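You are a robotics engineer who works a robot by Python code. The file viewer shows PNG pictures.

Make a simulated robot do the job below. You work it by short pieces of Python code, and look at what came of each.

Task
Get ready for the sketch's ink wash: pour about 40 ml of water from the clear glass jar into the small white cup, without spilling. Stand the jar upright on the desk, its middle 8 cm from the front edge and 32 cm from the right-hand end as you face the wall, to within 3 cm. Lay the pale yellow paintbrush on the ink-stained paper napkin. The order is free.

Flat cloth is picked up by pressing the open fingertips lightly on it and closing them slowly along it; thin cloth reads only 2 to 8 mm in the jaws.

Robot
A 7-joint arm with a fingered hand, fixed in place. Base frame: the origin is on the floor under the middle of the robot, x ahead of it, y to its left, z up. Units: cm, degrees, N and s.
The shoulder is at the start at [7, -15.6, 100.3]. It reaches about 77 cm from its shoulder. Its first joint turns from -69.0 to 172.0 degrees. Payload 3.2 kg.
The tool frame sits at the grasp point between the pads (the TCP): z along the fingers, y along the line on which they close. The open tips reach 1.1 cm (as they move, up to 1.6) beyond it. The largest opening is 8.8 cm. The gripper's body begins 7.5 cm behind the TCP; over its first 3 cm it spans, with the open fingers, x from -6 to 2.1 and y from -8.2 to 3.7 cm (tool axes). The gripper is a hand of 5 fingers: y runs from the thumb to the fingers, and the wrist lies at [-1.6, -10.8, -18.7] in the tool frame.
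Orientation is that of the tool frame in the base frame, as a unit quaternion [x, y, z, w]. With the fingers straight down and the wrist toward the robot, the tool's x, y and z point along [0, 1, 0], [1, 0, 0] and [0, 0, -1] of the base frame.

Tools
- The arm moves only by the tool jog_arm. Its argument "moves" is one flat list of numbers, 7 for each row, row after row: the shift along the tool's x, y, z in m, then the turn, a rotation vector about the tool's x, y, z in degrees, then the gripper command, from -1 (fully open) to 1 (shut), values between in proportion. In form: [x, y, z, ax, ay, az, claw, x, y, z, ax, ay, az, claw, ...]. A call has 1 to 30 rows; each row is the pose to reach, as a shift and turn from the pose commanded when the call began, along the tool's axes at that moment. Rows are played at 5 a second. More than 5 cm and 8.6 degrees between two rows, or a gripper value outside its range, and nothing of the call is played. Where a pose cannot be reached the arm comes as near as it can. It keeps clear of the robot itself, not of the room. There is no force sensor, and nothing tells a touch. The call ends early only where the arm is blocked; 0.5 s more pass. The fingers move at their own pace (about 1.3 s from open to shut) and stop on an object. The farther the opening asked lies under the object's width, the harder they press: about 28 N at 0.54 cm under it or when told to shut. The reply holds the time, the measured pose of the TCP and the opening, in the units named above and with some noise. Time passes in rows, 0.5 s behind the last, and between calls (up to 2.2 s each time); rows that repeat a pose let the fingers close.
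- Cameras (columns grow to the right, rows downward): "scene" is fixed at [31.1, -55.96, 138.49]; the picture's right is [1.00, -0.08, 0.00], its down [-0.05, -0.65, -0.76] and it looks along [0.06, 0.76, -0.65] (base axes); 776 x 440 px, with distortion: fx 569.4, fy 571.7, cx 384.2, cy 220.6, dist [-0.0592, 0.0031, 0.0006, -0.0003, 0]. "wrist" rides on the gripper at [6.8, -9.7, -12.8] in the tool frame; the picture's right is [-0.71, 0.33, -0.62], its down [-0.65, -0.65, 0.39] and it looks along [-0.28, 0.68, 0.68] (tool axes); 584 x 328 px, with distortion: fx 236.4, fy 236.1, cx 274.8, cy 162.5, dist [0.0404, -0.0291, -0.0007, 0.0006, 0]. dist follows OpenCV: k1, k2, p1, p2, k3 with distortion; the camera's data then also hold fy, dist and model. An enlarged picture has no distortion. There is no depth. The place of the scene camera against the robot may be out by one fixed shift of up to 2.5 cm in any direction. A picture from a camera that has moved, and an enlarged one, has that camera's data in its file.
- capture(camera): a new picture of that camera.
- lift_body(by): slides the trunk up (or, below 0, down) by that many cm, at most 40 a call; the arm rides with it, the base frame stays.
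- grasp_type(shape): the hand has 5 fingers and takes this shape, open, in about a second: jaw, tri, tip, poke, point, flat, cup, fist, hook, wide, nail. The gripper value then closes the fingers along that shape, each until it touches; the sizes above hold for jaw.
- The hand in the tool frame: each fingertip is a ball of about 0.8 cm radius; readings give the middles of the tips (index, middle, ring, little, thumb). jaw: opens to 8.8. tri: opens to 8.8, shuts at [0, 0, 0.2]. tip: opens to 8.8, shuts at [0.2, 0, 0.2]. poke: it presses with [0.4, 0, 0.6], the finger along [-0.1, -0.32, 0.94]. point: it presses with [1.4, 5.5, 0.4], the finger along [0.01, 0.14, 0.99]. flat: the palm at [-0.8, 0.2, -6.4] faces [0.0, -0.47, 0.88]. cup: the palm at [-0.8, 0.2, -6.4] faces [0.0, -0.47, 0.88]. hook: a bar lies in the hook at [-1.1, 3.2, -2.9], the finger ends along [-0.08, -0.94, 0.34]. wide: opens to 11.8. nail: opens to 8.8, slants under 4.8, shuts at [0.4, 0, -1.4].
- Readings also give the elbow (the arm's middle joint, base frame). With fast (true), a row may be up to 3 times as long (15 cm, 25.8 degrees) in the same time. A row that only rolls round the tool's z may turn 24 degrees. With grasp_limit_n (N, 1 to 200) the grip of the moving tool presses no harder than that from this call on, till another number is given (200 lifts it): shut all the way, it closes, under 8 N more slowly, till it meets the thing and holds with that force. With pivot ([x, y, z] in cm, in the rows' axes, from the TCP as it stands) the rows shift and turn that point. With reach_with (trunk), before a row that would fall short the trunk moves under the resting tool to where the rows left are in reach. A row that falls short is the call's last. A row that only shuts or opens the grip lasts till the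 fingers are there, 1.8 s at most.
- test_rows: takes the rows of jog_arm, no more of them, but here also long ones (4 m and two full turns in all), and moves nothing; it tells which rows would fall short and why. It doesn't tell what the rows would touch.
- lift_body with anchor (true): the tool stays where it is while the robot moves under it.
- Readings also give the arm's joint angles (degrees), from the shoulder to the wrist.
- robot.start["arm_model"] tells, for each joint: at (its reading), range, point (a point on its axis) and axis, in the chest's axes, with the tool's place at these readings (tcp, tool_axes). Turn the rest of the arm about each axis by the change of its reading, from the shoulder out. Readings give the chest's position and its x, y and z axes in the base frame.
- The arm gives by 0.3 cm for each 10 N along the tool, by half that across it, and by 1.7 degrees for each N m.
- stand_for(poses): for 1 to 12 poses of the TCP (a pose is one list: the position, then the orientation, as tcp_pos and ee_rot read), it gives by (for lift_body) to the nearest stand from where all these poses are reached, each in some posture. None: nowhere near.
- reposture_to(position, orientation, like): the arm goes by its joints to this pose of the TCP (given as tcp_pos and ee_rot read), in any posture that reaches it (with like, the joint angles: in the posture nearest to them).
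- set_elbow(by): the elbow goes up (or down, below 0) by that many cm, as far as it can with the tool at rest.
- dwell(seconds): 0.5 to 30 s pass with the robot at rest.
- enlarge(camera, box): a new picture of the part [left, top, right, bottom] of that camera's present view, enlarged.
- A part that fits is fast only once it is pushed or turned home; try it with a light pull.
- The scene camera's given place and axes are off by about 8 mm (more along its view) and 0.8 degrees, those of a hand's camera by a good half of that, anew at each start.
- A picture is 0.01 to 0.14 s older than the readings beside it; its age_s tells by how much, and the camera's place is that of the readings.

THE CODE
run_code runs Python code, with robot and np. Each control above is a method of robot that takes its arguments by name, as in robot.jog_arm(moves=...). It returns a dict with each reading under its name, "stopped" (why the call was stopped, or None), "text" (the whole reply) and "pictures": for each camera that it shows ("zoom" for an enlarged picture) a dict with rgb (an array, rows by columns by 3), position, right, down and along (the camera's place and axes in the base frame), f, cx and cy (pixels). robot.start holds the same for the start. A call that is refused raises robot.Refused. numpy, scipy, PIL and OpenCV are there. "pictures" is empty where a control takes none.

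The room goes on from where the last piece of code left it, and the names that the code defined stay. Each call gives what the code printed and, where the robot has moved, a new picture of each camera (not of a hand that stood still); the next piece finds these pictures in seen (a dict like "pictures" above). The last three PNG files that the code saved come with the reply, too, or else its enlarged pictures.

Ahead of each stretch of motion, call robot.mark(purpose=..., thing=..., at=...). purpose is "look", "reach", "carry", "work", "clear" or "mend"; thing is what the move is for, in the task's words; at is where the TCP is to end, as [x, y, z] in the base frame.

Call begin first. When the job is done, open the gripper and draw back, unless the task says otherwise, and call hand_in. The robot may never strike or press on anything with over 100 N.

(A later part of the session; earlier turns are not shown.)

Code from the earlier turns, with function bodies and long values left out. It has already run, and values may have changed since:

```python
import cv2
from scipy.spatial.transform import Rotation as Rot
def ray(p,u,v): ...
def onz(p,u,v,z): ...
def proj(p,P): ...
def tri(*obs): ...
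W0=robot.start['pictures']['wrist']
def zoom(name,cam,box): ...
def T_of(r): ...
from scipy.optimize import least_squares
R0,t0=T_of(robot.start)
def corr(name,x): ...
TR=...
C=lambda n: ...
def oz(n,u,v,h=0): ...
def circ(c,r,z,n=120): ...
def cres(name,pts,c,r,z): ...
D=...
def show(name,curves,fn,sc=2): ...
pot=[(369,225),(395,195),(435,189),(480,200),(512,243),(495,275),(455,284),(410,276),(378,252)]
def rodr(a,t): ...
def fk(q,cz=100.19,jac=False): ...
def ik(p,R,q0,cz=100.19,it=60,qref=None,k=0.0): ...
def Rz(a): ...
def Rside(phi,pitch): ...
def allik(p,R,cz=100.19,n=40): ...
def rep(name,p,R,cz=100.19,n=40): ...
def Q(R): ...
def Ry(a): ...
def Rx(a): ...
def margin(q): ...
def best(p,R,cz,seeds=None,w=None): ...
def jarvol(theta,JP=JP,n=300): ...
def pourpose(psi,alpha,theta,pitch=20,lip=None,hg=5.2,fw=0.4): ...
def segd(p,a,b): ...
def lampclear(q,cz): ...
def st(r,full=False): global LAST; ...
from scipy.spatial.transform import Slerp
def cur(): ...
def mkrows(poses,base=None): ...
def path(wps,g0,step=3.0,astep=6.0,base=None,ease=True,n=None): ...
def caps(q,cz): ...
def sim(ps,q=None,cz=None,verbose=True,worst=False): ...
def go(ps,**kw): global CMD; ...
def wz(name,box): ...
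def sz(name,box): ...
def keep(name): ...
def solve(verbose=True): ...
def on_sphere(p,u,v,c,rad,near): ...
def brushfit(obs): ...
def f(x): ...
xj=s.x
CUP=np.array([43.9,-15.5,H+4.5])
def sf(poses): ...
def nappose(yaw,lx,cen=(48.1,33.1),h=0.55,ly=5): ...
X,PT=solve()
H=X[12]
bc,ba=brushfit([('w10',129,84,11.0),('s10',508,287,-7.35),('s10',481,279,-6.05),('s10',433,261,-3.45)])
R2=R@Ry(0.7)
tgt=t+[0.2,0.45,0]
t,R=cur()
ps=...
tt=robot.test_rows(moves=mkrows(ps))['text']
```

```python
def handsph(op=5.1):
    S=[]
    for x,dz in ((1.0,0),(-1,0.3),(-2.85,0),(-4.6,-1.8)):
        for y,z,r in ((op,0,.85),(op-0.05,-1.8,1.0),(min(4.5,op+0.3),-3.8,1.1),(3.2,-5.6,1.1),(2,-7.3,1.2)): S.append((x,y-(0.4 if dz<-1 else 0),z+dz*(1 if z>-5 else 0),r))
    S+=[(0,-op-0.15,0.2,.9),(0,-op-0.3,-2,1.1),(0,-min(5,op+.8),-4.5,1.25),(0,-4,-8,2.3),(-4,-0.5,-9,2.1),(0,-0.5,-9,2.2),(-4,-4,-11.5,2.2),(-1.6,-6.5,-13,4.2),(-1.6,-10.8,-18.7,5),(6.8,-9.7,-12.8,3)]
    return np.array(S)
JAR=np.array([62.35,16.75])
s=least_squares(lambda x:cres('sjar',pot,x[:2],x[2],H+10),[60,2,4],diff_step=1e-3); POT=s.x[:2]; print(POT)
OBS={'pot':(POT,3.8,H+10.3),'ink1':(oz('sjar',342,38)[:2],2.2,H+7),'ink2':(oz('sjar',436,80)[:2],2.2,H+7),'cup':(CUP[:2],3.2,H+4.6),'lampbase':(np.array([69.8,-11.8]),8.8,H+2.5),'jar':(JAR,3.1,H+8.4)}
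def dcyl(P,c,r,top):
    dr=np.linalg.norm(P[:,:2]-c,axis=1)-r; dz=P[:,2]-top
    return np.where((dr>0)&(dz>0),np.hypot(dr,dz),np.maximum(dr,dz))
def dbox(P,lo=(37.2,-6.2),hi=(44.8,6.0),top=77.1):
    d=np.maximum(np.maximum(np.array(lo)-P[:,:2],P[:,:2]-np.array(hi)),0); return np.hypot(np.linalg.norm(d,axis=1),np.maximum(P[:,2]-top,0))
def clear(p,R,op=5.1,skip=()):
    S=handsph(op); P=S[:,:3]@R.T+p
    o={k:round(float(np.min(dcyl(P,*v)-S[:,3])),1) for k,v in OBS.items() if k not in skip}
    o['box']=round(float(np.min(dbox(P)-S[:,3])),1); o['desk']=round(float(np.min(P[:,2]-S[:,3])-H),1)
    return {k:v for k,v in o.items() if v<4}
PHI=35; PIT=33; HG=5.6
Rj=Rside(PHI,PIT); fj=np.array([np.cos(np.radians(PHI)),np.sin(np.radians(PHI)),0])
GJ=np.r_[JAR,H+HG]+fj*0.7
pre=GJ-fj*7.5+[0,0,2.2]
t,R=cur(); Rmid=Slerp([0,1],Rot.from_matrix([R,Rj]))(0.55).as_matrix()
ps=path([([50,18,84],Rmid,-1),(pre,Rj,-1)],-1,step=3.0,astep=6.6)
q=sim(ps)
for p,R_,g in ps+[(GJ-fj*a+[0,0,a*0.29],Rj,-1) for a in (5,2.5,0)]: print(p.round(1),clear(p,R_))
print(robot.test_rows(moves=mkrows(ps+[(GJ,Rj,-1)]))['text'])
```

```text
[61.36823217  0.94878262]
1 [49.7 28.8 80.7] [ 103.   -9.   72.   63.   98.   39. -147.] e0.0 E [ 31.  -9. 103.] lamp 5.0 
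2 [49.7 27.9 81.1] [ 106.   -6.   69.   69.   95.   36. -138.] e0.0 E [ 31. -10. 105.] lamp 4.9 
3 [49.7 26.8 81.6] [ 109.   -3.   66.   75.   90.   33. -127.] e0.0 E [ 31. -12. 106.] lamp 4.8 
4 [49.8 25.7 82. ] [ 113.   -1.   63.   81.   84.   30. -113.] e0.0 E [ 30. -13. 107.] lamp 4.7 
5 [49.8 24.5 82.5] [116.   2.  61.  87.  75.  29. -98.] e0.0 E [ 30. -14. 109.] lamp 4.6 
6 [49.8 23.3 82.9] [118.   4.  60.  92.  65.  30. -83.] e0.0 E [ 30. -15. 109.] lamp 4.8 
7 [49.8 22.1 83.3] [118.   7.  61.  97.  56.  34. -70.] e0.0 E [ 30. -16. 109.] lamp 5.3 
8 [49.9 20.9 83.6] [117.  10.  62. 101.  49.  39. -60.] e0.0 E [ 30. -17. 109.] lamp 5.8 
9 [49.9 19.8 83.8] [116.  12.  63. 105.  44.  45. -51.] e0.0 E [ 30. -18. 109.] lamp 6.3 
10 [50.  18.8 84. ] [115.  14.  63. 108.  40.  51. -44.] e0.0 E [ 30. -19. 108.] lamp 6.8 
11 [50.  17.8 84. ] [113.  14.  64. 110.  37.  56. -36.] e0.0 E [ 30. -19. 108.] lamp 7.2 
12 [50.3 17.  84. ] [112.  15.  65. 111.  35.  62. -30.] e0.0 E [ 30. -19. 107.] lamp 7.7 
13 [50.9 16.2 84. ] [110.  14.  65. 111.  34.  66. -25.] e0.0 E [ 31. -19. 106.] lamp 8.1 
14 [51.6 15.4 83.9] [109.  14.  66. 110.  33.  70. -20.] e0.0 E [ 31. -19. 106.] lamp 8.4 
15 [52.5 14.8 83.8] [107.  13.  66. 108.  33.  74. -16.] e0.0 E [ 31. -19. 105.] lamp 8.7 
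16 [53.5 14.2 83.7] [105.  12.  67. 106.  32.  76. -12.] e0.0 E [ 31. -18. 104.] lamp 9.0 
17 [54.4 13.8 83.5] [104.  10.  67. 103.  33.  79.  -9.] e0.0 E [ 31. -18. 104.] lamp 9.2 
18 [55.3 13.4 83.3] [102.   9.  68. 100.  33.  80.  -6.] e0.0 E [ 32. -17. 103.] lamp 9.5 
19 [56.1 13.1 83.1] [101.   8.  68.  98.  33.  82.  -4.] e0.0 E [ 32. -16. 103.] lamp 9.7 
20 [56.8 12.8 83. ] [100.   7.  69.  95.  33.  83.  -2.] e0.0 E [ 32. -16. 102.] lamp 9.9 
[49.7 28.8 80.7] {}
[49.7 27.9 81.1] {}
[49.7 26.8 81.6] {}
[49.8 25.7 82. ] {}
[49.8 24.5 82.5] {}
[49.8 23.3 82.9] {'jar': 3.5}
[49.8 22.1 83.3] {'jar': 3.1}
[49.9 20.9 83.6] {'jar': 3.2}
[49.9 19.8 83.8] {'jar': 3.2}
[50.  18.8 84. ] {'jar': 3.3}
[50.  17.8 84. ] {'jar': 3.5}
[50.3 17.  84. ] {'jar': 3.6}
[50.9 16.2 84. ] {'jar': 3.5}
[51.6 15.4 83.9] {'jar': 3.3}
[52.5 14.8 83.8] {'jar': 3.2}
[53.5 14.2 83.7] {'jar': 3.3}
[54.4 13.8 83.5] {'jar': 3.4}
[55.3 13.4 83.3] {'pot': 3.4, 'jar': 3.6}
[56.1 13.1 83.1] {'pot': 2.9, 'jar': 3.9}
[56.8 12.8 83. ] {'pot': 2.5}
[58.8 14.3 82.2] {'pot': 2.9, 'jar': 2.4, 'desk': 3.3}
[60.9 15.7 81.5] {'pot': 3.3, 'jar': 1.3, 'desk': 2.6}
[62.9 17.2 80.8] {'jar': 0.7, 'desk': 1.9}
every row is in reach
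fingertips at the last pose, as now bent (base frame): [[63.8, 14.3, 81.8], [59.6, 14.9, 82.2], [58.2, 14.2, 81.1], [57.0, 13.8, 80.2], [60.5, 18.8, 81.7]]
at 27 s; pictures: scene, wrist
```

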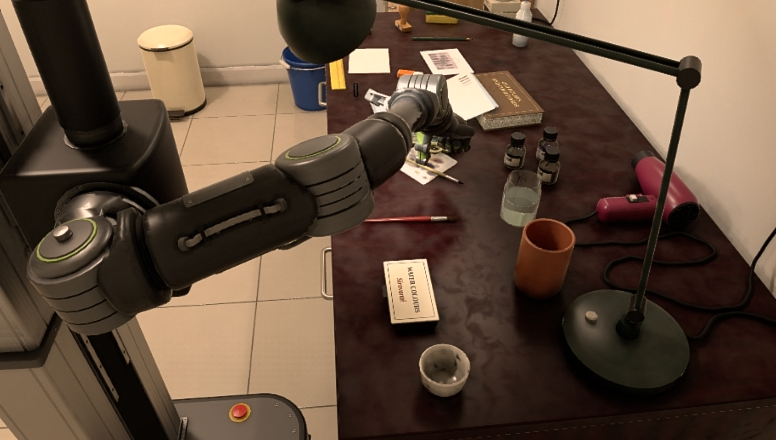

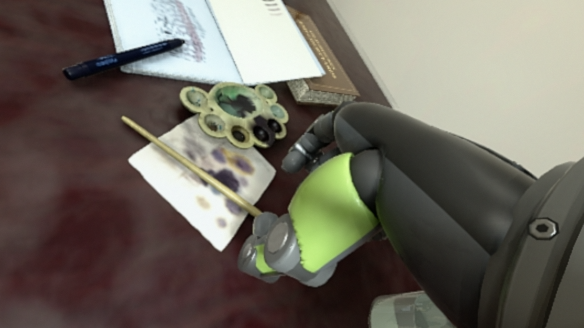

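```python
robot.mark(purpose='reach',thing='clear glass jar',at=[round(float(v),1) for v in GJ])
r=st(robot.grasp_type(shape='jaw'),True)
ps=path([([50,18,84],Rmid,-1),(pre,Rj,-1)],-1,step=3.0,astep=6.6)
r=go(ps); print(r['fingertips'])
keep('W13'); sz('s13',[440,140,590,260])
```

```text
{'t': 28.3, 'tcp_pos': [49.73, 29.66, 80.33], 'ee_rot': [0.36, 0.93, 0.037, -0.055], 'width': 8.45, 'joint angles': [100.7, -12.1, 73.5, 57.1, 100.6, 41.8, -154.8], 'elbow': [30.62, -7.78, 102.22], 'stopped': None} chest 98.88
[[0.78, 4.78, -0.14], [-0.98, 4.49, 0.4], [-2.94, 4.25, 0.2], [-4.73, 3.8, -1.61], [0.09, -5.09, 0.19]]
{'t': 32.8, 'tcp_pos': [56.72, 12.69, 83.06], 'ee_rot': [0.838, 0.265, 0.456, -0.144], 'width': 8.82, 'joint angles': [100.3, 7.0, 68.4, 95.8, 33.5, 82.8, -1.4], 'elbow': [31.68, -16.11, 102.57], 'stopped': None} chest 98.89
[[0.8, 4.98, -0.14], [-1.01, 5.13, 0.25], [-2.86, 5.18, -0.12], [-4.48, 4.62, -2.01], [0.0, -5.34, 0.22]]
s13 {'position': array([ 31.1 , -55.96, 138.49]), 'right': array([ 0.9965, -0.084 ,  0.    ]), 'down': array([-0.0545, -0.6465, -0.7609]), 'along': array([ 0.064 ,  0.7583, -0.6488]), 'f': 2089.3, 'cx': -95.7, 'cy': 297.3, 'age_s': 0.092, 'rgb': (443, 776, 3)}
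at 33 s; pictures: scene, wrist, s13.png
```

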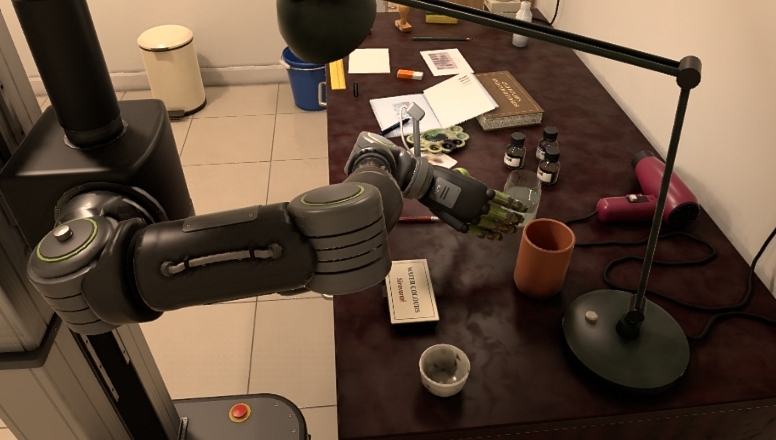

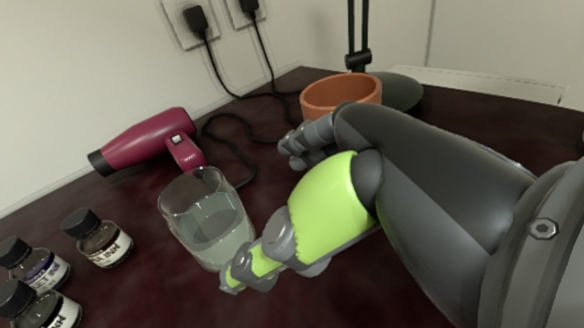

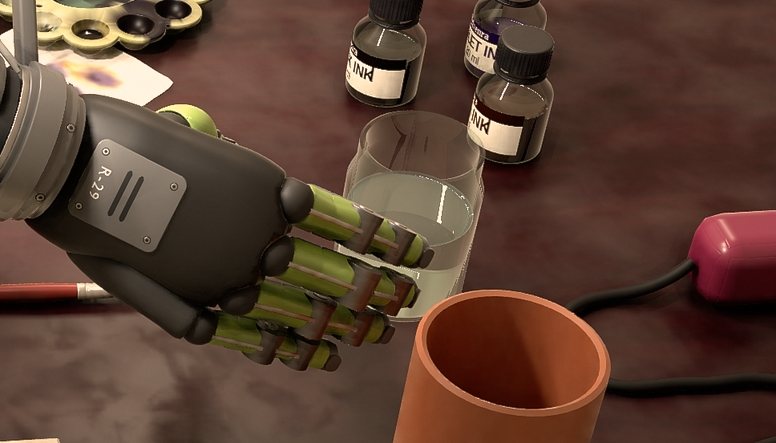

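```python
wz('w13',[140,150,280,290])
show('w13',[circ(xj[:2],xj[2+2*i],xj[3+2*i]) for i in range(3)],'o1.png')
show('wjar9',[circ(xj[:2],xj[2+2*i],xj[3+2*i]) for i in range(3)],'o2.png')
```

```text
w13 {'position': array([45.21, 16.6 , 95.62]), 'right': array([-0.5532, -0.7933, -0.2543]), 'down': array([-0.3971,  0.5194, -0.7567]), 'along': array([ 0.7323, -0.3176, -0.6023]), 'f': 555.9, 'cx': 442.8, 'cy': 29.3, 'age_s': 0.026, 'rgb': (327, 584, 3)}
at 33 s; pictures: w13.png, o1.png, o2.png
```

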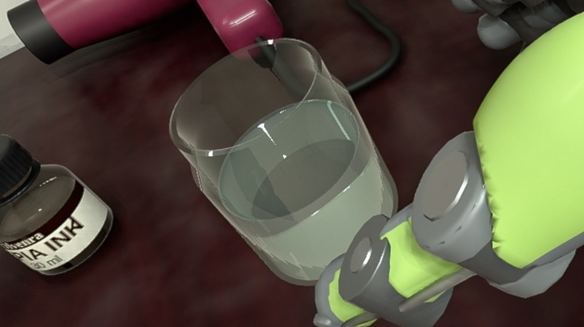

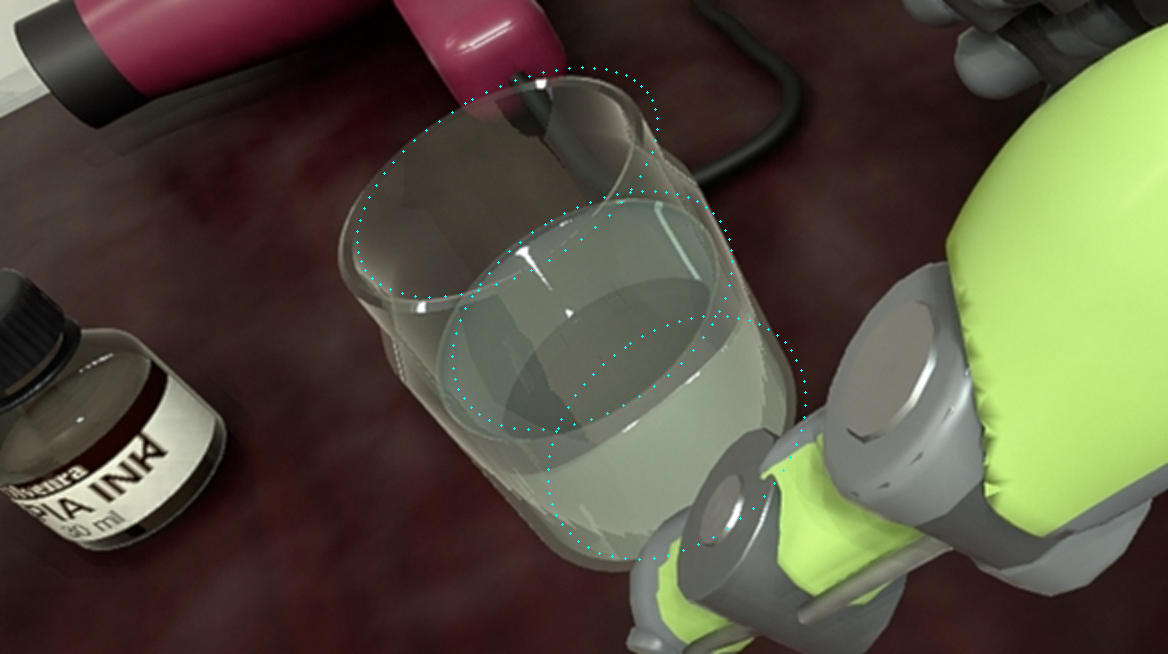

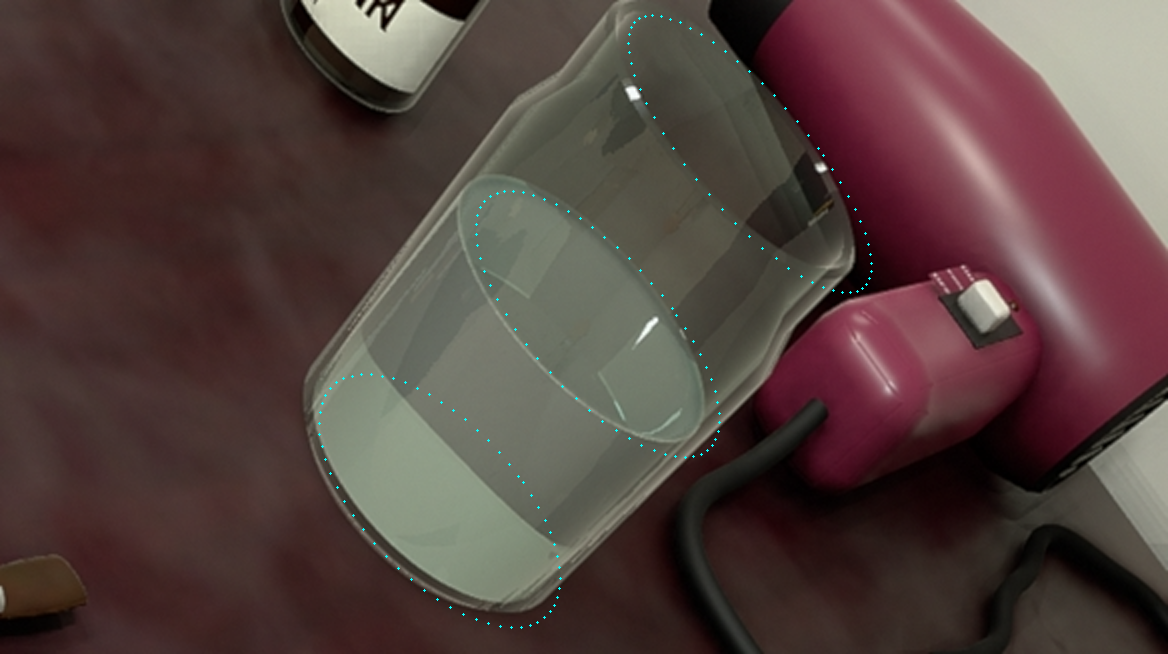

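```python
h2=lambda L:[(a/2-.25,b/2-.25) for a,b in L]
D['wat']['wjar9']=h2([(457,212),(486,174),(550,192),(620,250),(680,326),(704,410),(676,442),(610,422),(530,352),(480,280)])
D['rim']['wjar9']=h2([(612,15),(855,250),(830,165),(630,100)])
D['base']['wjar9']=h2([(306,410),(330,490),(400,570),(480,608),(525,611)])
D['rim']['w13']=h2([(339,250),(360,195),(430,125),(540,77),(600,82),(640,125),(365,298)])
D['wat']['w13']=h2([(441,360),(470,295),(545,232),(640,198),(700,222),(719,275),(690,352),(610,415),(520,437),(455,408)])
D['base']['w13']=h2([(795,400),(560,555),(610,571)])
views=['sjar2','wjar','wjar9','w13']; sg=[0.3,0.4,0.2,0.12]
def f(x):
    r=[]
    for i,k in enumerate(D):
        for n,pts in D[k].items():
            j=views.index(n); o=x[8+3*j:11+3*j]
            r+=cres(n,pts,x[:2]+o[:2],x[2+2*i],x[3+2*i]+o[2])
    return np.r_[np.array(r)/0.04,x[8:]/np.repeat(sg,3),(x[7]-H-0.3)/0.15]
def cres(name,pts,c,r,z):
    p=C(name); q=proj(p,circ(c,r,z,361)); d=np.linalg.norm(np.array([c[0],c[1],z])-p['position'])/p['f']
    return [-cv2.pointPolygonTest(q.astype(np.float32).reshape(-1,1,2),(float(a[0]),float(a[1])),True)*d for a in pts]
def numjac(f,x,h=2e-3):
    f0=f(x); return np.stack([(f(x+h*np.eye(len(x))[i])-f0)/h for i in range(len(x))],1)
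s=least_squares(f,np.r_[xj[:8],np.zeros(12)],jac=lambda x:numjac(f,x),loss='soft_l1'); xk=s.x; print(xk[:8].round(2),xk[8:].reshape(4,3).round(2),np.abs(s.fun).max())
# silhouette profile overlay
def prof(c,z0,pr): return [circ(c,r,z0+z,200) for z,r in pr]
o=xk[14:17]; show('wjar9',prof(xk[:2]+o[:2],H+o[2],[(0.6,3.08),(6.6,3.08),(7.5,2.72),(xk[3]-H,xk[2])]),'o1.png',3)
o=xk[8:11]; show('sjar2',prof(xk[:2]+o[:2],H+o[2],[(0.6,3.08),(6.6,3.08),(7.5,2.72),(xk[3]-H,xk[2])]),'o2.png')
```

```text
[62.49 16.91  2.74 83.41  2.85 79.82  3.03 75.46] [[ 0.03 -0.11  0.02]
 [ 0.2  -0.05 -0.08]
 [-0.11  0.08  0.05]
 [ 0.01 -0.01 -0.02]] 3.651369507153015
at 33 s; pictures: o1.png, o2.png
```

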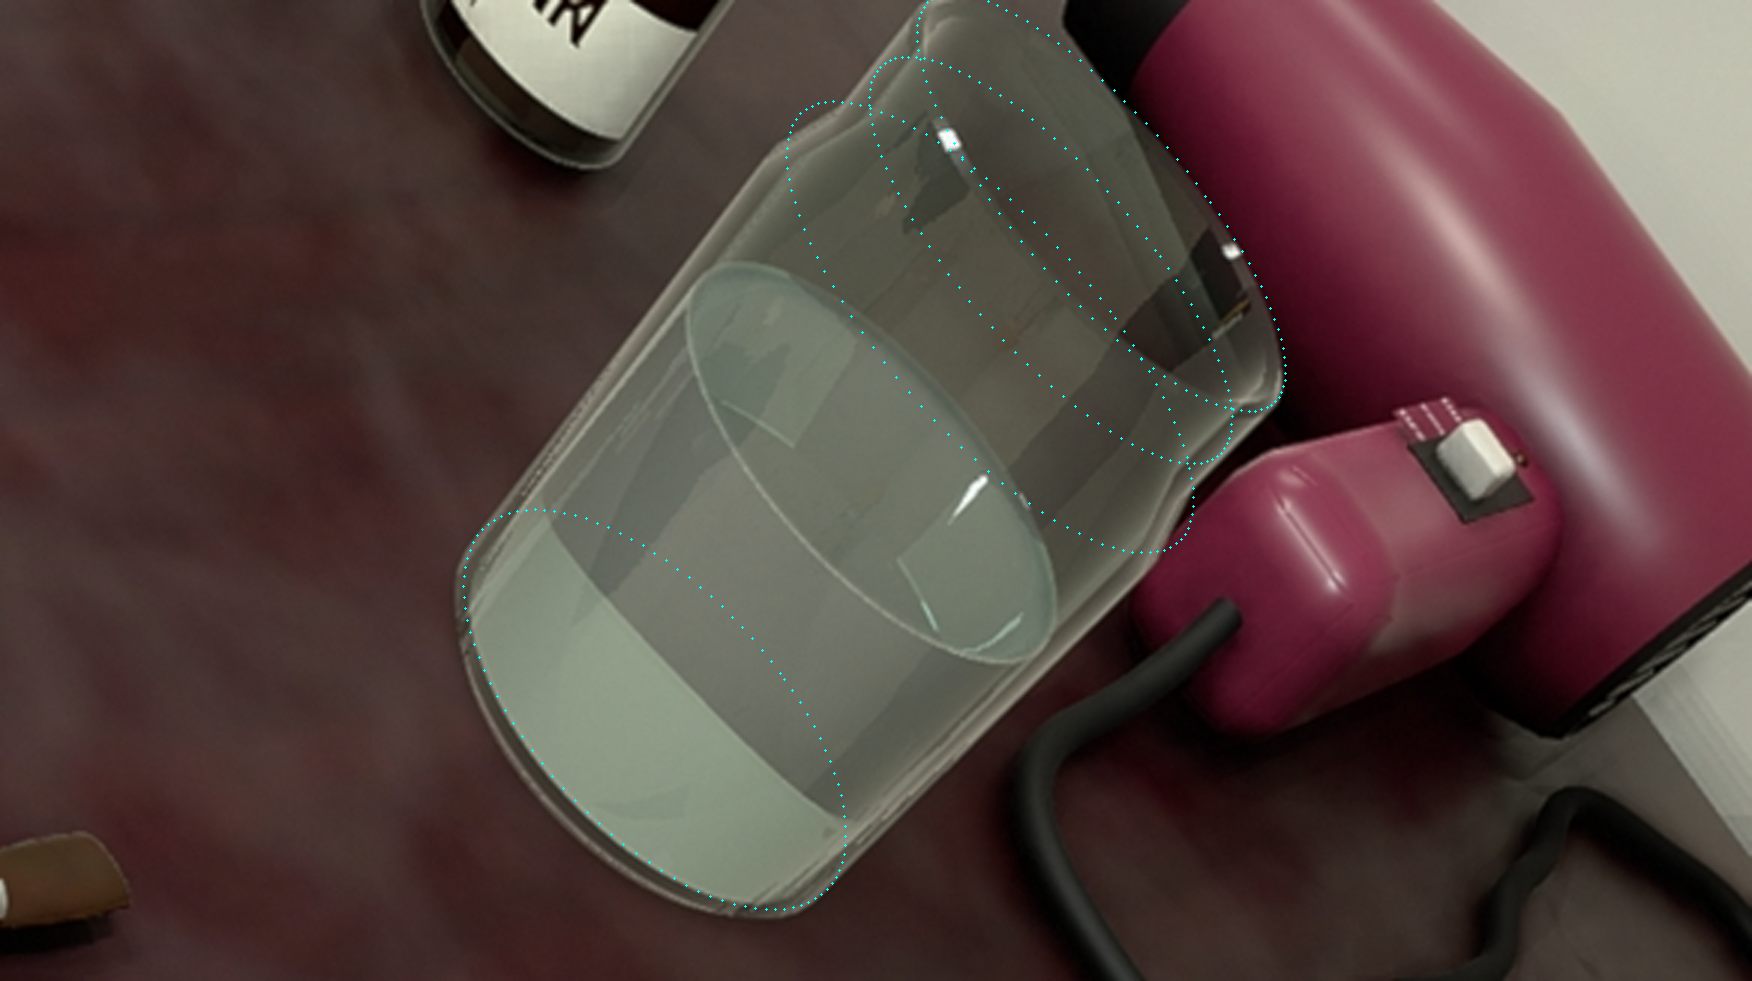

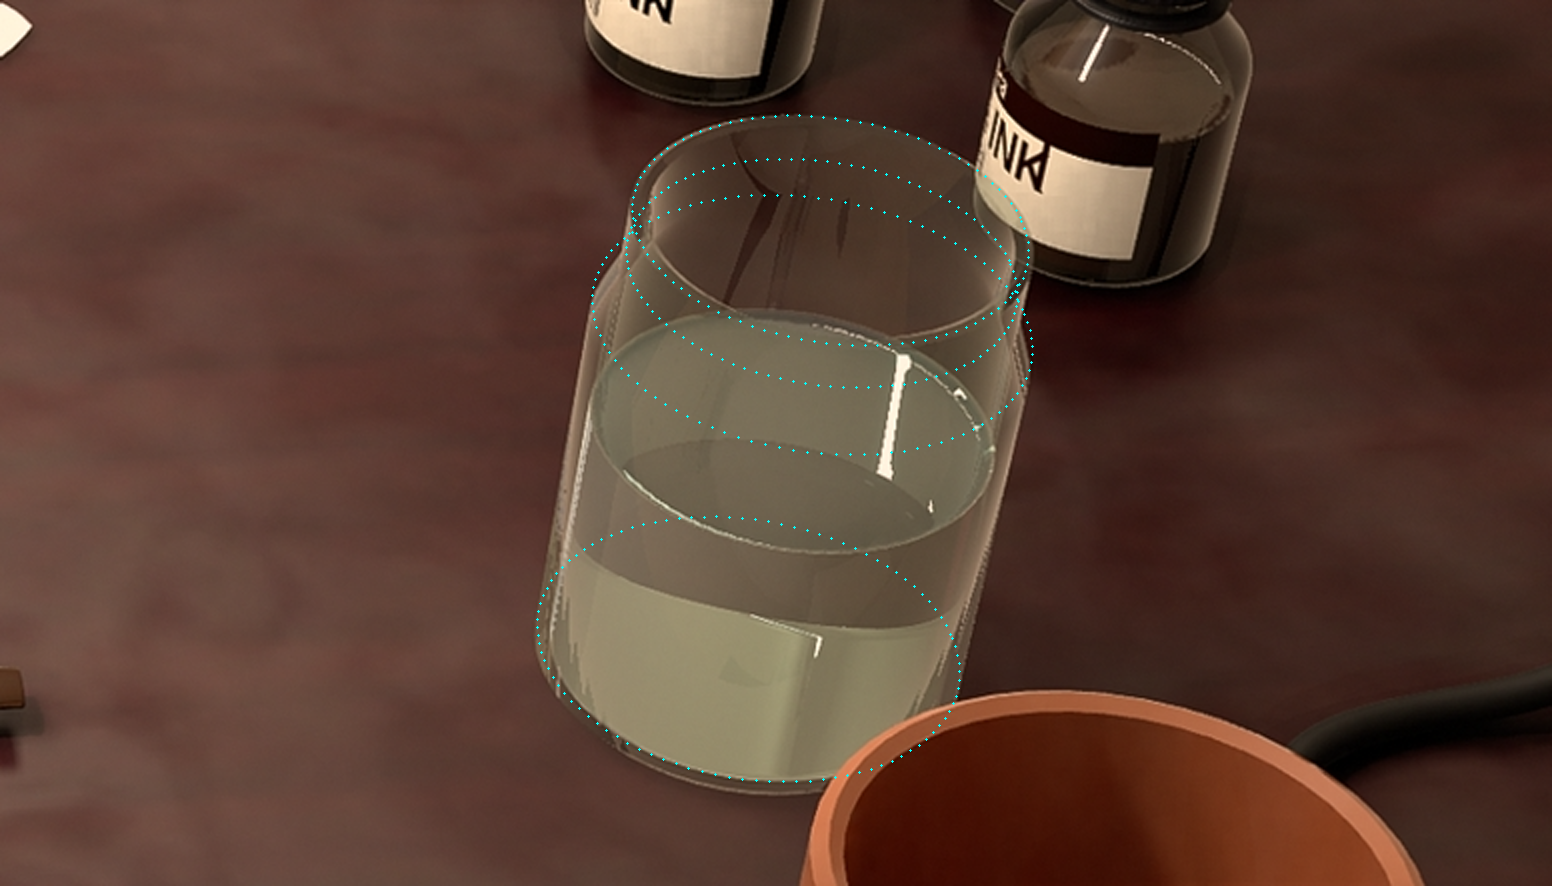

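```python
JAR=xk[:2].copy(); OBS['jar']=(JAR,3.1,H+8.3); HG=5.45
GJ=np.r_[JAR,H+HG]+fj*0.45+Rj@np.array([0,0.05,0])
ps=path([(GJ-fj*3.5+[0,0,0.8],Rj,-1),(GJ,Rj,-1)],-1,step=1.6)
for p,R_,g in ps: print(p.round(1),clear(p,R_))
r=go(ps); print(r['fingertips'])
keep('W14'); wz('w14',[170,90,380,310]); sz('s14',[460,150,580,250])
```

```text
[57.4 13.2 82.6] {'pot': 2.5, 'jar': 3.8, 'desk': 3.7}
[58.5 14.  82.1] {'pot': 2.8, 'jar': 2.8, 'desk': 3.2}
[59.7 14.9 81.5] {'pot': 3.0, 'jar': 2.0, 'desk': 2.6}
[60.9 15.8 81.1] {'pot': 3.4, 'jar': 1.4, 'desk': 2.2}
[62.1 16.6 80.8] {'pot': 3.7, 'jar': 1.2, 'desk': 1.9}
[62.9 17.1 80.6] {'jar': 0.9, 'desk': 1.7}
{'t': 34.5, 'tcp_pos': [63.16, 17.09, 80.7], 'ee_rot': [0.837, 0.266, 0.456, -0.143], 'width': 8.82, 'joint angles': [93.2, -7.4, 67.2, 66.4, 34.0, 71.0, -8.0], 'elbow': [31.34, -10.04, 99.07], 'stopped': None} chest 98.89
[[0.8, 4.98, -0.14], [-1.01, 5.13, 0.25], [-2.86, 5.18, -0.12], [-4.48, 4.62, -2.01], [0.0, -5.34, 0.22]]
w14 {'position': array([51.71, 20.93, 93.21]), 'right': array([-0.5522, -0.7942, -0.2534]), 'down': array([-0.3979,  0.5182, -0.7571]), 'along': array([ 0.7326, -0.3173, -0.6021]), 'f': 353.9, 'cx': 291.7, 'cy': 108.2, 'age_s': 0.026, 'rgb': (327, 584, 3)}
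s14 {'position': array([ 31.1 , -55.96, 138.49]), 'right': array([ 0.9965, -0.084 ,  0.    ]), 'down': array([-0.0545, -0.6465, -0.7609]), 'along': array([ 0.064 ,  0.7583, -0.6488]), 'f': 2507.5, 'cx': -214.1, 'cy': 312.5, 'age_s': 0.059, 'rgb': (443, 776, 3)}
at 35 s; pictures: scene, wrist, w14.png, s14.png
```

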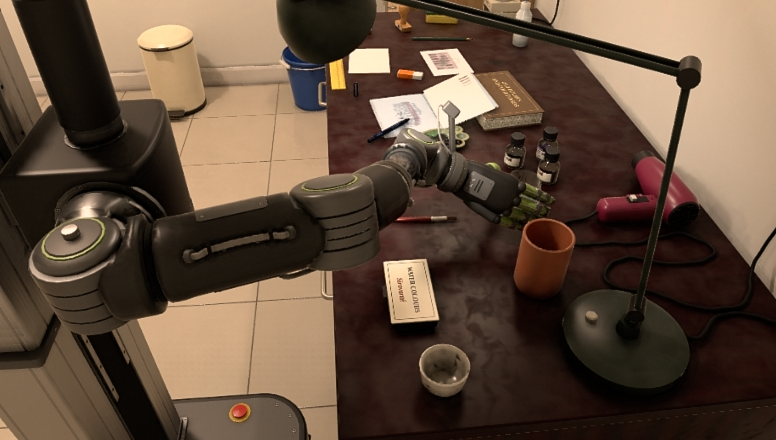

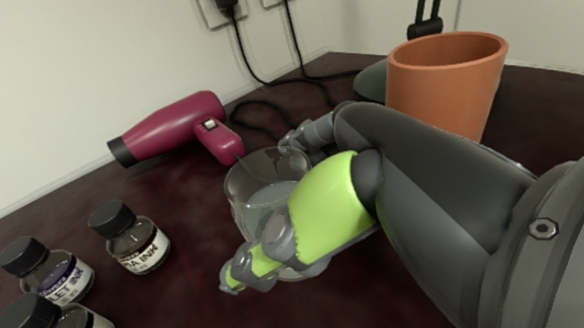

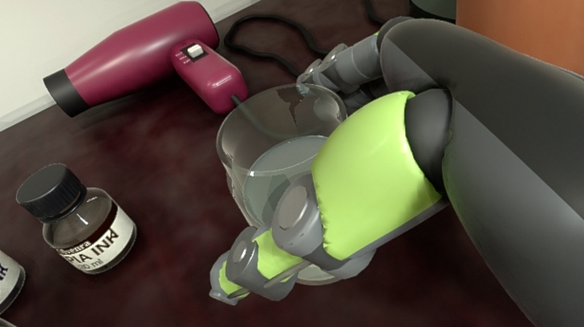

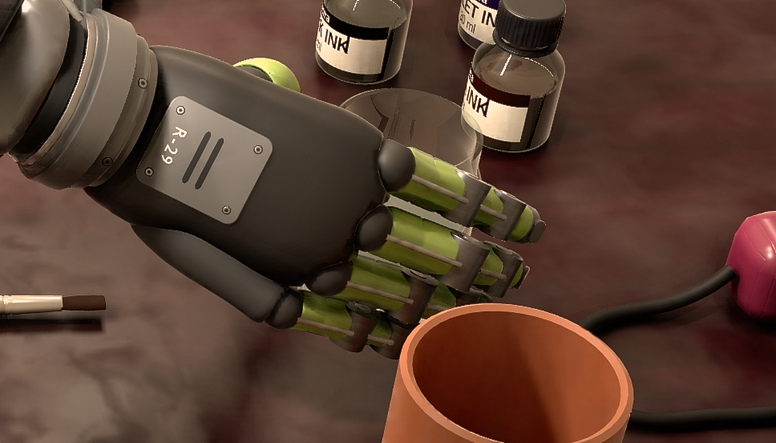

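```python
t,R=cur(); T_pre=(t.copy(),R.copy())
r=go([(t,R,1.0)],grasp_limit_n=16); print(r['fingertips'])
keep('W15'); wz('w15',[170,90,380,310]); sz('s15',[460,150,580,250])
```

```text
{'t': 36.7, 'tcp_pos': [63.13, 17.12, 80.73], 'ee_rot': [0.838, 0.265, 0.455, -0.144], 'width': 5.77, 'joint angles': [93.2, -7.4, 67.2, 66.6, 34.0, 71.1, -8.0], 'elbow': [31.34, -10.04, 99.07], 'stopped': None} chest 98.89
[[0.88, 3.92, 0.22], [-1.03, 3.71, 0.37], [-2.81, 3.61, 0.04], [-4.45, 3.49, -1.48], [0.08, -3.43, 0.21]]
w15 {'position': array([51.66, 20.95, 93.23]), 'right': array([-0.5519, -0.7943, -0.2538]), 'down': array([-0.3976,  0.5181, -0.7573]), 'along': array([ 0.7331, -0.317 , -0.6017]), 'f': 353.9, 'cx': 291.7, 'cy': 108.2, 'age_s': 0.044, 'rgb': (327, 584, 3)}
s15 {'position': array([ 31.1 , -55.96, 138.49]), 'right': array([ 0.9965, -0.084 ,  0.    ]), 'down': array([-0.0545, -0.6465, -0.7609]), 'along': array([ 0.064 ,  0.7583, -0.6488]), 'f': 2507.5, 'cx': -214.1, 'cy': 312.5, 'age_s': 0.076, 'rgb': (443, 776, 3)}
at 37 s; pictures: scene, wrist, w15.png, s15.png
```

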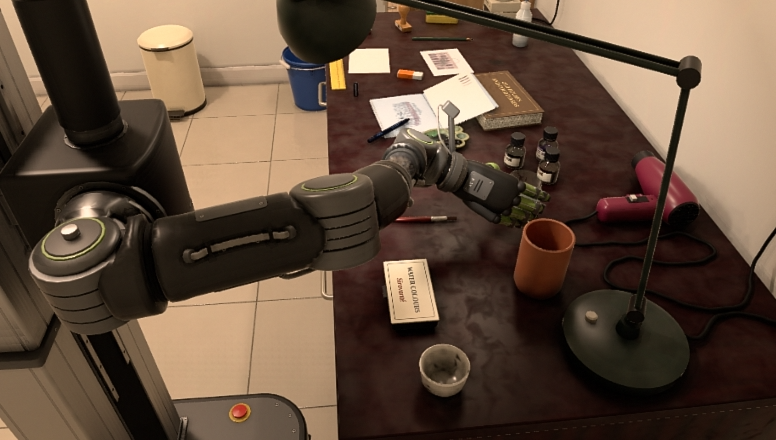

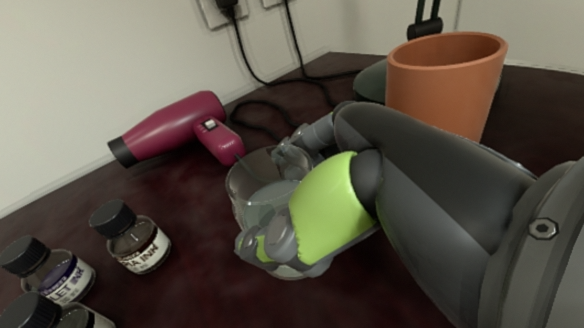

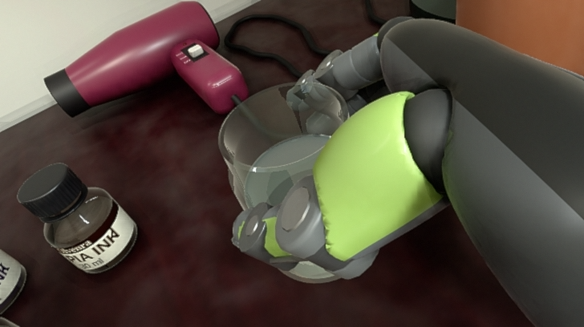

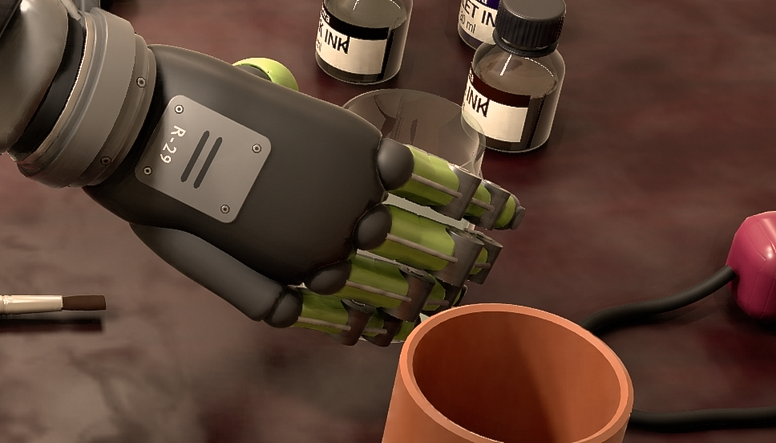

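```python
t,R=cur()
JP=dict(rin=2.85,rneck=2.48,zb=0.45,z1=6.1,z2=7.2,h=8.25)
V0=np.pi*2.85**2*(4.66-0.45)-0.5; print('V0',V0,[(a,round(float(V0-jarvol(a,JP)),1)) for a in range(50,74,2)])
# jar frame (origin at foot centre, z up, x = hand's forward) in the tool frame
jb=np.r_[JAR+np.array([0.06,-0.08]),H]; JR=R.T@Rz(PHI); Jt=R.T@(jb-t); print(Jt)
def jarpose(foot,Rjar):
    Rt=Rjar@JR.T; return np.array(foot)-Rt@Jt,Rt
def tiltR(psi,alpha,th):
    b=np.radians(psi+alpha); return rodr(np.array([-np.sin(b),np.cos(b),0]),np.radians(th))@Rz(psi)
def lippose(lip,psi,alpha,th):
    Rjar=tiltR(psi,alpha,th); l=Rz(alpha)@np.array([2.6,0,8.25]); return jarpose(np.array(lip)-Rjar@l,Rjar)
CUP=np.array([43.75,-15.6,H+4.5])
def lipat(psi,alpha,th):
    b=np.radians(psi+alpha); d=np.array([np.cos(b),np.sin(b),0])
    return CUP-d*np.interp(th,[30,50,66],[2.0,1.0,0.8])+[0,0,np.interp(th,[30,40,52,66],[6.0,4.3,2.9,2.0])]
for phi in (20,30,45,60):
    p,Rs=jarpose([37.8,11.3,H],Rz(phi)); 
    print('set',phi,clear(p,Rs,4.6,skip=('jar',)),robot.test_rows(moves=mkrows([(t+[-5,-3,4],R,1),(p+[0,0,4],Rs,1),(p,Rs,1)]))['text'].split('\n')[0])
for psi,alpha in [(0,0),(-15,0),(15,0),(0,15),(-15,15),(-20,30),(15,-15)]:
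    W=[(t+[-5,-3,4],R,1),(np.array([47,0,87]),jarpose([0,0,0],tiltR((PHI+psi)/2,alpha,12))[1],1)]+[lippose(lipat(psi,alpha,th),psi,alpha,th)+(1,) for th in (35,52,68)]
    print(psi,alpha,robot.test_rows(moves=mkrows(W))['text'].split('\n')[0])
```

```text
V0 106.92903844417684 [(50, -13.4), (52, -7.9), (54, -1.9), (56, 4.7), (58, 11.8), (60, 19.0), (62, 26.2), (64, 33.3), (66, 40.2), (68, 46.9), (70, 53.4), (72, 59.7)]
[-5.0195554  -0.09288794  2.48848607]
set 20 {'box': 0.5, 'desk': 1.8} every row is in reach
set 30 {'box': -0.1, 'desk': 1.8} every row is in reach
set 45 {'box': -0.1, 'desk': 1.8} every row is in reach
set 60 {'box': -0.1, 'desk': 1.8} every row is in reach
0 0 every row is in reach
-15 0 every row is in reach
15 0 would fall short: row 3 (row 3: joint 4 at its end (1 is at the shoulder); short by 3.6 cm and 5.0 degrees; another posture of the arm reaches the last pose; with reach_with the robot looks for a place from which the rows are in reach)
0 15 every row is in reach
-15 15 every row is in reach
-20 30 every row is in reach
15 -15 would fall short: row 3 (row 3: joint 4 at its end (1 is at the shoulder); short by 2.3 cm and 3.0 degrees; another posture of the arm reaches the last pose; with reach_with the robot looks for a place from which the rows are in reach)
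at 37 s; pictures: scene, wrist
```

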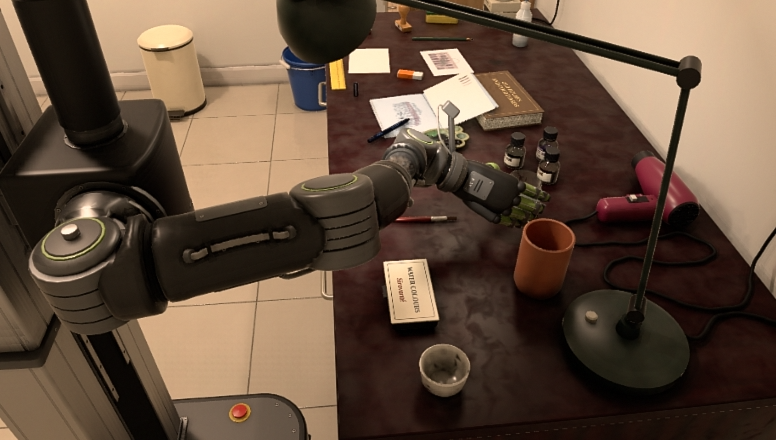

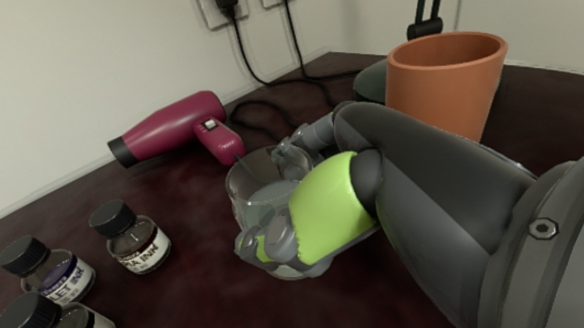

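```python
def jarpts(p,R):
    foot=p+R@Jt; Rjar=R@JR; pts=[]
    for z,r in ((0,2.9),(0.3,3.1),(2,3.1),(4,3.1),(5,3.1),(6.1,3.1),(7.2,2.75),(8.25,2.75)): pts.append(circ([0,0],r,z,24))
    return np.concatenate(pts)@Rjar.T+foot
def jclear(p,R):
    P=jarpts(p,R); o={k:round(float(dcyl(P,*v).min()),1) for k,v in OBS.items() if k!='jar'}; o['box']=round(float(dbox(P).min()),1); o['desk']=round(float(P[:,2].min()-H),1)
    return {k:v for k,v in o.items() if v<4}
def jtilt(R): return np.degrees(np.arccos((R@JR)[2,2]))
def full(ps,q=None):
    q=np.array(LAST['joint angles']) if q is None else q; cz=LAST['chest position'][2]
    for i,(p,R,g) in enumerate(ps):
        q,e=ik(p,R,q,cz); print(i+1,p.round(1),f'tilt {jtilt(R):.0f}',q.round(0),f'e{e:.1f} E',fk(q,cz)[2][3].round(0),f'lamp {lampclear(q,cz):.1f}','hand',clear(p,R,3.8,('jar',)),'jar',jclear(p,R))
    return q
PSI,AL=-8,12
t,R=cur()
psA=path([(t+[-0.2,0,1.8],R,1),(t+[-3.5,-1.5,4.2],R,1),(np.array([54.5,12,86.5]),Rz(-7)@R,1)],1,step=2.2)
q=full(psA)
b=psA[-1]
pp=lambda th: lippose(lipat(PSI,AL,th),PSI,AL,th)+(1,)
psB=path([(np.array([46,2,87.5]),jarpose([0,0,0],tiltR(8,AL,9))[1],1),(np.array([39,-10,86.5]),jarpose([0,0,0],tiltR(-5,AL,25))[1],1),pp(40)],1,step=2.2,astep=4,base=b[:2])
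q=full(psB,q); q=full([pp(a) for a in (46,52,58,66,70)],q)
p,Rr,_=pp(64); P=fk(q,LAST['chest position'][2])[2]; print('scene px: elbow,wrist',proj(C('S0'),P[[3,5]]).round(0),'cup',proj(C('S0'),CUP).round(0),'tips',proj(C('S0'),np.array(LAST['fingertips'])@Rr.T+p).round(0))
cam=dict(W0); Rw=Rr@R0.T; cam.update(position=p+Rw@(W0['position']-t0),right=Rw@W0['right'],down=Rw@W0['down'],along=Rw@W0['along']); print('wrist cam',cam['position'].round(1),proj(cam,CUP).round(0),proj(cam,CUP-[0,0,2.3]).round(0))
```

```text
1 [63.  17.1 82.1] tilt 0 [95. -7. 68. 67. 35. 72. -9.] e0.0 E [ 31. -10. 100.] lamp 10.0 hand {'desk': 3.2} jar {'desk': 1.4}
2 [62.3 16.9 83.4] tilt 0 [97. -5. 69. 71. 36. 73. -9.] e0.0 E [ 31. -11. 101.] lamp 9.2 hand {} jar {'desk': 2.7}
3 [60.4 16.  84.6] tilt 0 [99. -1. 70. 79. 37. 77. -8.] e0.0 E [ 32. -12. 102.] lamp 8.4 hand {} jar {'desk': 3.8}
code58:8: RuntimeWarning: invalid value encountered in arccos
  def jtilt(R): return np.degrees(np.arccos((R@JR)[2,2]))
4 [58.7 15.1 85.4] tilt nan [101.   1.  71.  86.  37.  82.  -6.] e0.0 E [ 32. -13. 103.] lamp 7.6 hand {} jar {}
5 [57. 14. 86.] tilt 0 [102.   3.  72.  91.  38.  86.  -4.] e0.0 E [ 32. -14. 103.] lamp 6.9 hand {} jar {}
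6 [55.6 12.9 86.4] tilt 0 [103.   4.  72.  95.  39.  90.  -2.] e0.0 E [ 31. -15. 104.] lamp 6.5 hand {} jar {}
7 [54.5 12.  86.5] tilt nan [103.   5.  72.  98.  40.  93.  -0.] e0.0 E [ 31. -15. 104.] lamp 6.4 hand {} jar {}
1 [53.7 11.2 86.7] tilt 1 [104.   6.  73. 100.  41.  96.   1.] e0.0 E [ 31. -16. 104.] lamp 6.0 hand {} jar {}
2 [52.7 10.2 86.8] tilt 2 [104.   7.  74. 102.  43.  99.   1.] e0.0 E [ 31. -16. 104.] lamp 5.7 hand {} jar {}
3 [51.6  9.  87. ] tilt 3 [105.   8.  75. 104.  45. 103.   2.] e0.0 E [ 31. -16. 104.] lamp 5.3 hand {} jar {}
4 [50.4  7.6 87.2] tilt 4 [105.   9.  76. 106.  48. 106.   3.] e0.0 E [ 31. -17. 105.] lamp 5.0 hand {} jar {}
5 [49.2  6.2 87.3] tilt 5 [105.  10.  76. 109.  50. 110.   5.] e0.0 E [ 31. -17. 105.] lamp 4.7 hand {} jar {}
6 [47.9  4.6 87.4] tilt 7 [105.  11.  77. 111.  53. 114.   7.] e0.0 E [ 31. -18. 105.] lamp 4.5 hand {} jar {}
7 [46.6  2.9 87.5] tilt 8 [108.  12.  76. 113.  59. 115.  10.] e0.0 E [ 31. -18. 106.] lamp 4.2 hand {} jar {}
8 [45.3  1.  87.5] tilt 10 [112.  14.  74. 116.  65. 115.  13.] e0.0 E [ 30. -19. 108.] lamp 3.9 hand {} jar {}
9 [43.8 -0.9 87.4] tilt 13 [115.  16.  73. 120.  71. 115.  15.] e0.0 E [ 30. -20. 109.] lamp 3.7 hand {} jar {}
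10 [42.3 -2.9 87.3] tilt 16 [118.  19.  72. 123.  76. 115.  16.] e0.0 E [ 29. -21. 109.] lamp 3.8 hand {} jar {}
11 [40.9 -5.  87.1] tilt 18 [120.  22.  71. 127.  80. 115.  17.] e0.0 E [ 28. -22. 110.] lamp 4.0 hand {} jar {}
12 [39.8 -6.9 86.9] tilt 21 [122.  25.  70. 129.  83. 115.  17.] e0.0 E [ 28. -24. 110.] lamp 4.3 hand {} jar {'box': 3.8}
13 [39.1 -8.8 86.7] tilt 23 [123.  28.  68. 131.  85. 115.  16.] e0.0 E [ 27. -25. 111.] lamp 4.7 hand {} jar {'box': 3.9}
14 [ 39.  -10.4  86.4] tilt 26 [123.  31.  67. 131.  86. 115.  13.] e0.0 E [ 26. -26. 110.] lamp 5.0 hand {} jar {'cup': 3.3}
15 [ 39.  -11.9  85.9] tilt 29 [123.  34.  66. 131.  86. 115.   9.] e0.0 E [ 26. -27. 110.] lamp 5.6 hand {} jar {'cup': 2.8}
16 [ 39.  -13.2  85.2] tilt 33 [123.  37.  64. 131.  86. 114.   6.] e0.0 E [ 26. -28. 110.] lamp 6.5 hand {} jar {'cup': 2.2}
17 [ 39.  -14.4  84.5] tilt 35 [123.  39.  63. 130.  85. 114.   3.] e0.0 E [ 25. -29. 109.] lamp 7.4 hand {} jar {'cup': 1.8, 'desk': 3.5}
18 [ 39.  -15.4  83.8] tilt 38 [123.  40.  61. 130.  85. 114.   0.] e0.0 E [ 25. -30. 109.] lamp 8.3 hand {'cup': 3.5} jar {'cup': 1.5, 'desk': 2.8}
19 [ 39.  -16.2  83.2] tilt 40 [122.  41.  60. 129.  85. 114.  -2.] e0.0 E [ 25. -30. 109.] lamp 9.2 hand {'cup': 2.7} jar {'cup': 1.0, 'desk': 2.3}
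1 [ 39.3 -16.1  82.8] tilt 46 [121.  40.  61. 125.  88. 114.  -7.] e0.0 E [ 25. -30. 108.] lamp 9.3 hand {'cup': 2.3} jar {'cup': 0.9, 'desk': 2.2}
2 [ 39.5 -16.1  82.5] tilt 52 [120.  38.  61. 120.  90. 115. -13.] e0.0 E [ 26. -29. 108.] lamp 9.7 hand {'cup': 1.9} jar {'cup': 0.5, 'desk': 2.1}
3 [ 39.5 -16.1  82.4] tilt 58 [120.  36.  59. 116.  94. 115. -18.] e0.0 E [ 26. -28. 109.] lamp 10.2 hand {'cup': 1.9} jar {'cup': 0.4, 'desk': 2.4}
4 [ 39.7 -16.1  82.4] tilt 66 [121.  32.  56. 109.  99. 115. -26.] e0.0 E [ 27. -27. 109.] lamp 11.2 hand {'cup': 1.8} jar {'cup': 0.5, 'desk': 2.8}
5 [ 39.8 -16.1  82.6] tilt 70 [122.  30.  54. 106. 102. 115. -30.] e0.0 E [ 27. -26. 110.] lamp 11.7 hand {'cup': 1.9} jar {'cup': 0.7, 'desk': 3.3}
scene px: elbow,wrist [[276. 255.]
 [425. 176.]] cup [[445. 365.]] tips [[425. 383.]
 [408. 382.]
 [393. 379.]
 [380. 368.]
 [411. 339.]]
wrist cam [48.  -4.6 92.2] [[207. 186.]] [[188. 198.]]
at 37 s; pictures: none, as the robot has not moved
```

```python
def jtilt(R): return np.degrees(np.arccos(np.clip((R@JR)[2,2],-1,1)))
robot.mark(purpose='carry',thing='clear glass jar',at=[39.3,-15.8,83.5])
t,R=cur()
psA=path([(t+[-0.1,0,1.6],R,1),(t+[-3.0,-1.6,4.0],R,1),(np.array([55,11,85.8]),Rz(-3)@R,1)],1,step=1.8)
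for p,R_,g in psA: print(p.round(1),clear(p,R_,3.8,('jar',)),jclear(p,R_))
r=go(psA); print(r['fingertips'])
keep('W16'); wz('w16',[170,90,380,310]); sz('s16',[420,140,560,260])
```

```text
[63.1 17.1 81.8] {'desk': 2.9} {'desk': 1.0}
[62.8 17.1 82.8] {'desk': 3.9} {'desk': 2.1}
[61.8 16.5 83.9] {} {'desk': 3.1}
[60.3 15.6 84.7] {} {'desk': 3.9}
[59.1 14.8 85.1] {'pot': 3.8} {}
[57.8 13.8 85.4] {'pot': 3.6} {}
[56.7 12.7 85.7] {'pot': 3.6} {}
[55.7 11.8 85.8] {'pot': 3.6} {}
[55.  11.  85.8] {'pot': 3.5} {}
{'t': 39.0, 'tcp_pos': [54.86, 11.14, 85.7], 'ee_rot': [0.844, 0.244, 0.458, -0.132], 'width': 5.8, 'joint angles': [103.6, 10.1, 71.0, 102.4, 37.0, 88.9, -1.1], 'elbow': [31.59, -17.48, 103.86], 'stopped': None} chest 98.86
[[0.84, 3.84, 0.1], [-1.03, 3.71, 0.37], [-2.85, 3.51, 0.0], [-4.4, 3.39, -1.38], [0.09, -3.35, 0.17]]
w16 {'position': array([43.71, 15.6 , 98.37]), 'right': array([-0.5906, -0.7663, -0.2531]), 'down': array([-0.3735,  0.5376, -0.756 ]), 'along': array([ 0.7154, -0.3519, -0.6036]), 'f': 353.9, 'cx': 291.7, 'cy': 108.2, 'age_s': 0.027, 'rgb': (327, 584, 3)}
s16 {'position': array([ 31.1 , -55.96, 138.49]), 'right': array([ 0.9965, -0.084 ,  0.    ]), 'down': array([-0.0545, -0.6465, -0.7609]), 'along': array([ 0.064 ,  0.7583, -0.6488]), 'f': 2093.7, 'cx': -3.5, 'cy': 297.3, 'age_s': 0.093, 'rgb': (443, 776, 3)}
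at 39 s; pictures: scene, wrist, w16.png, s16.png
```

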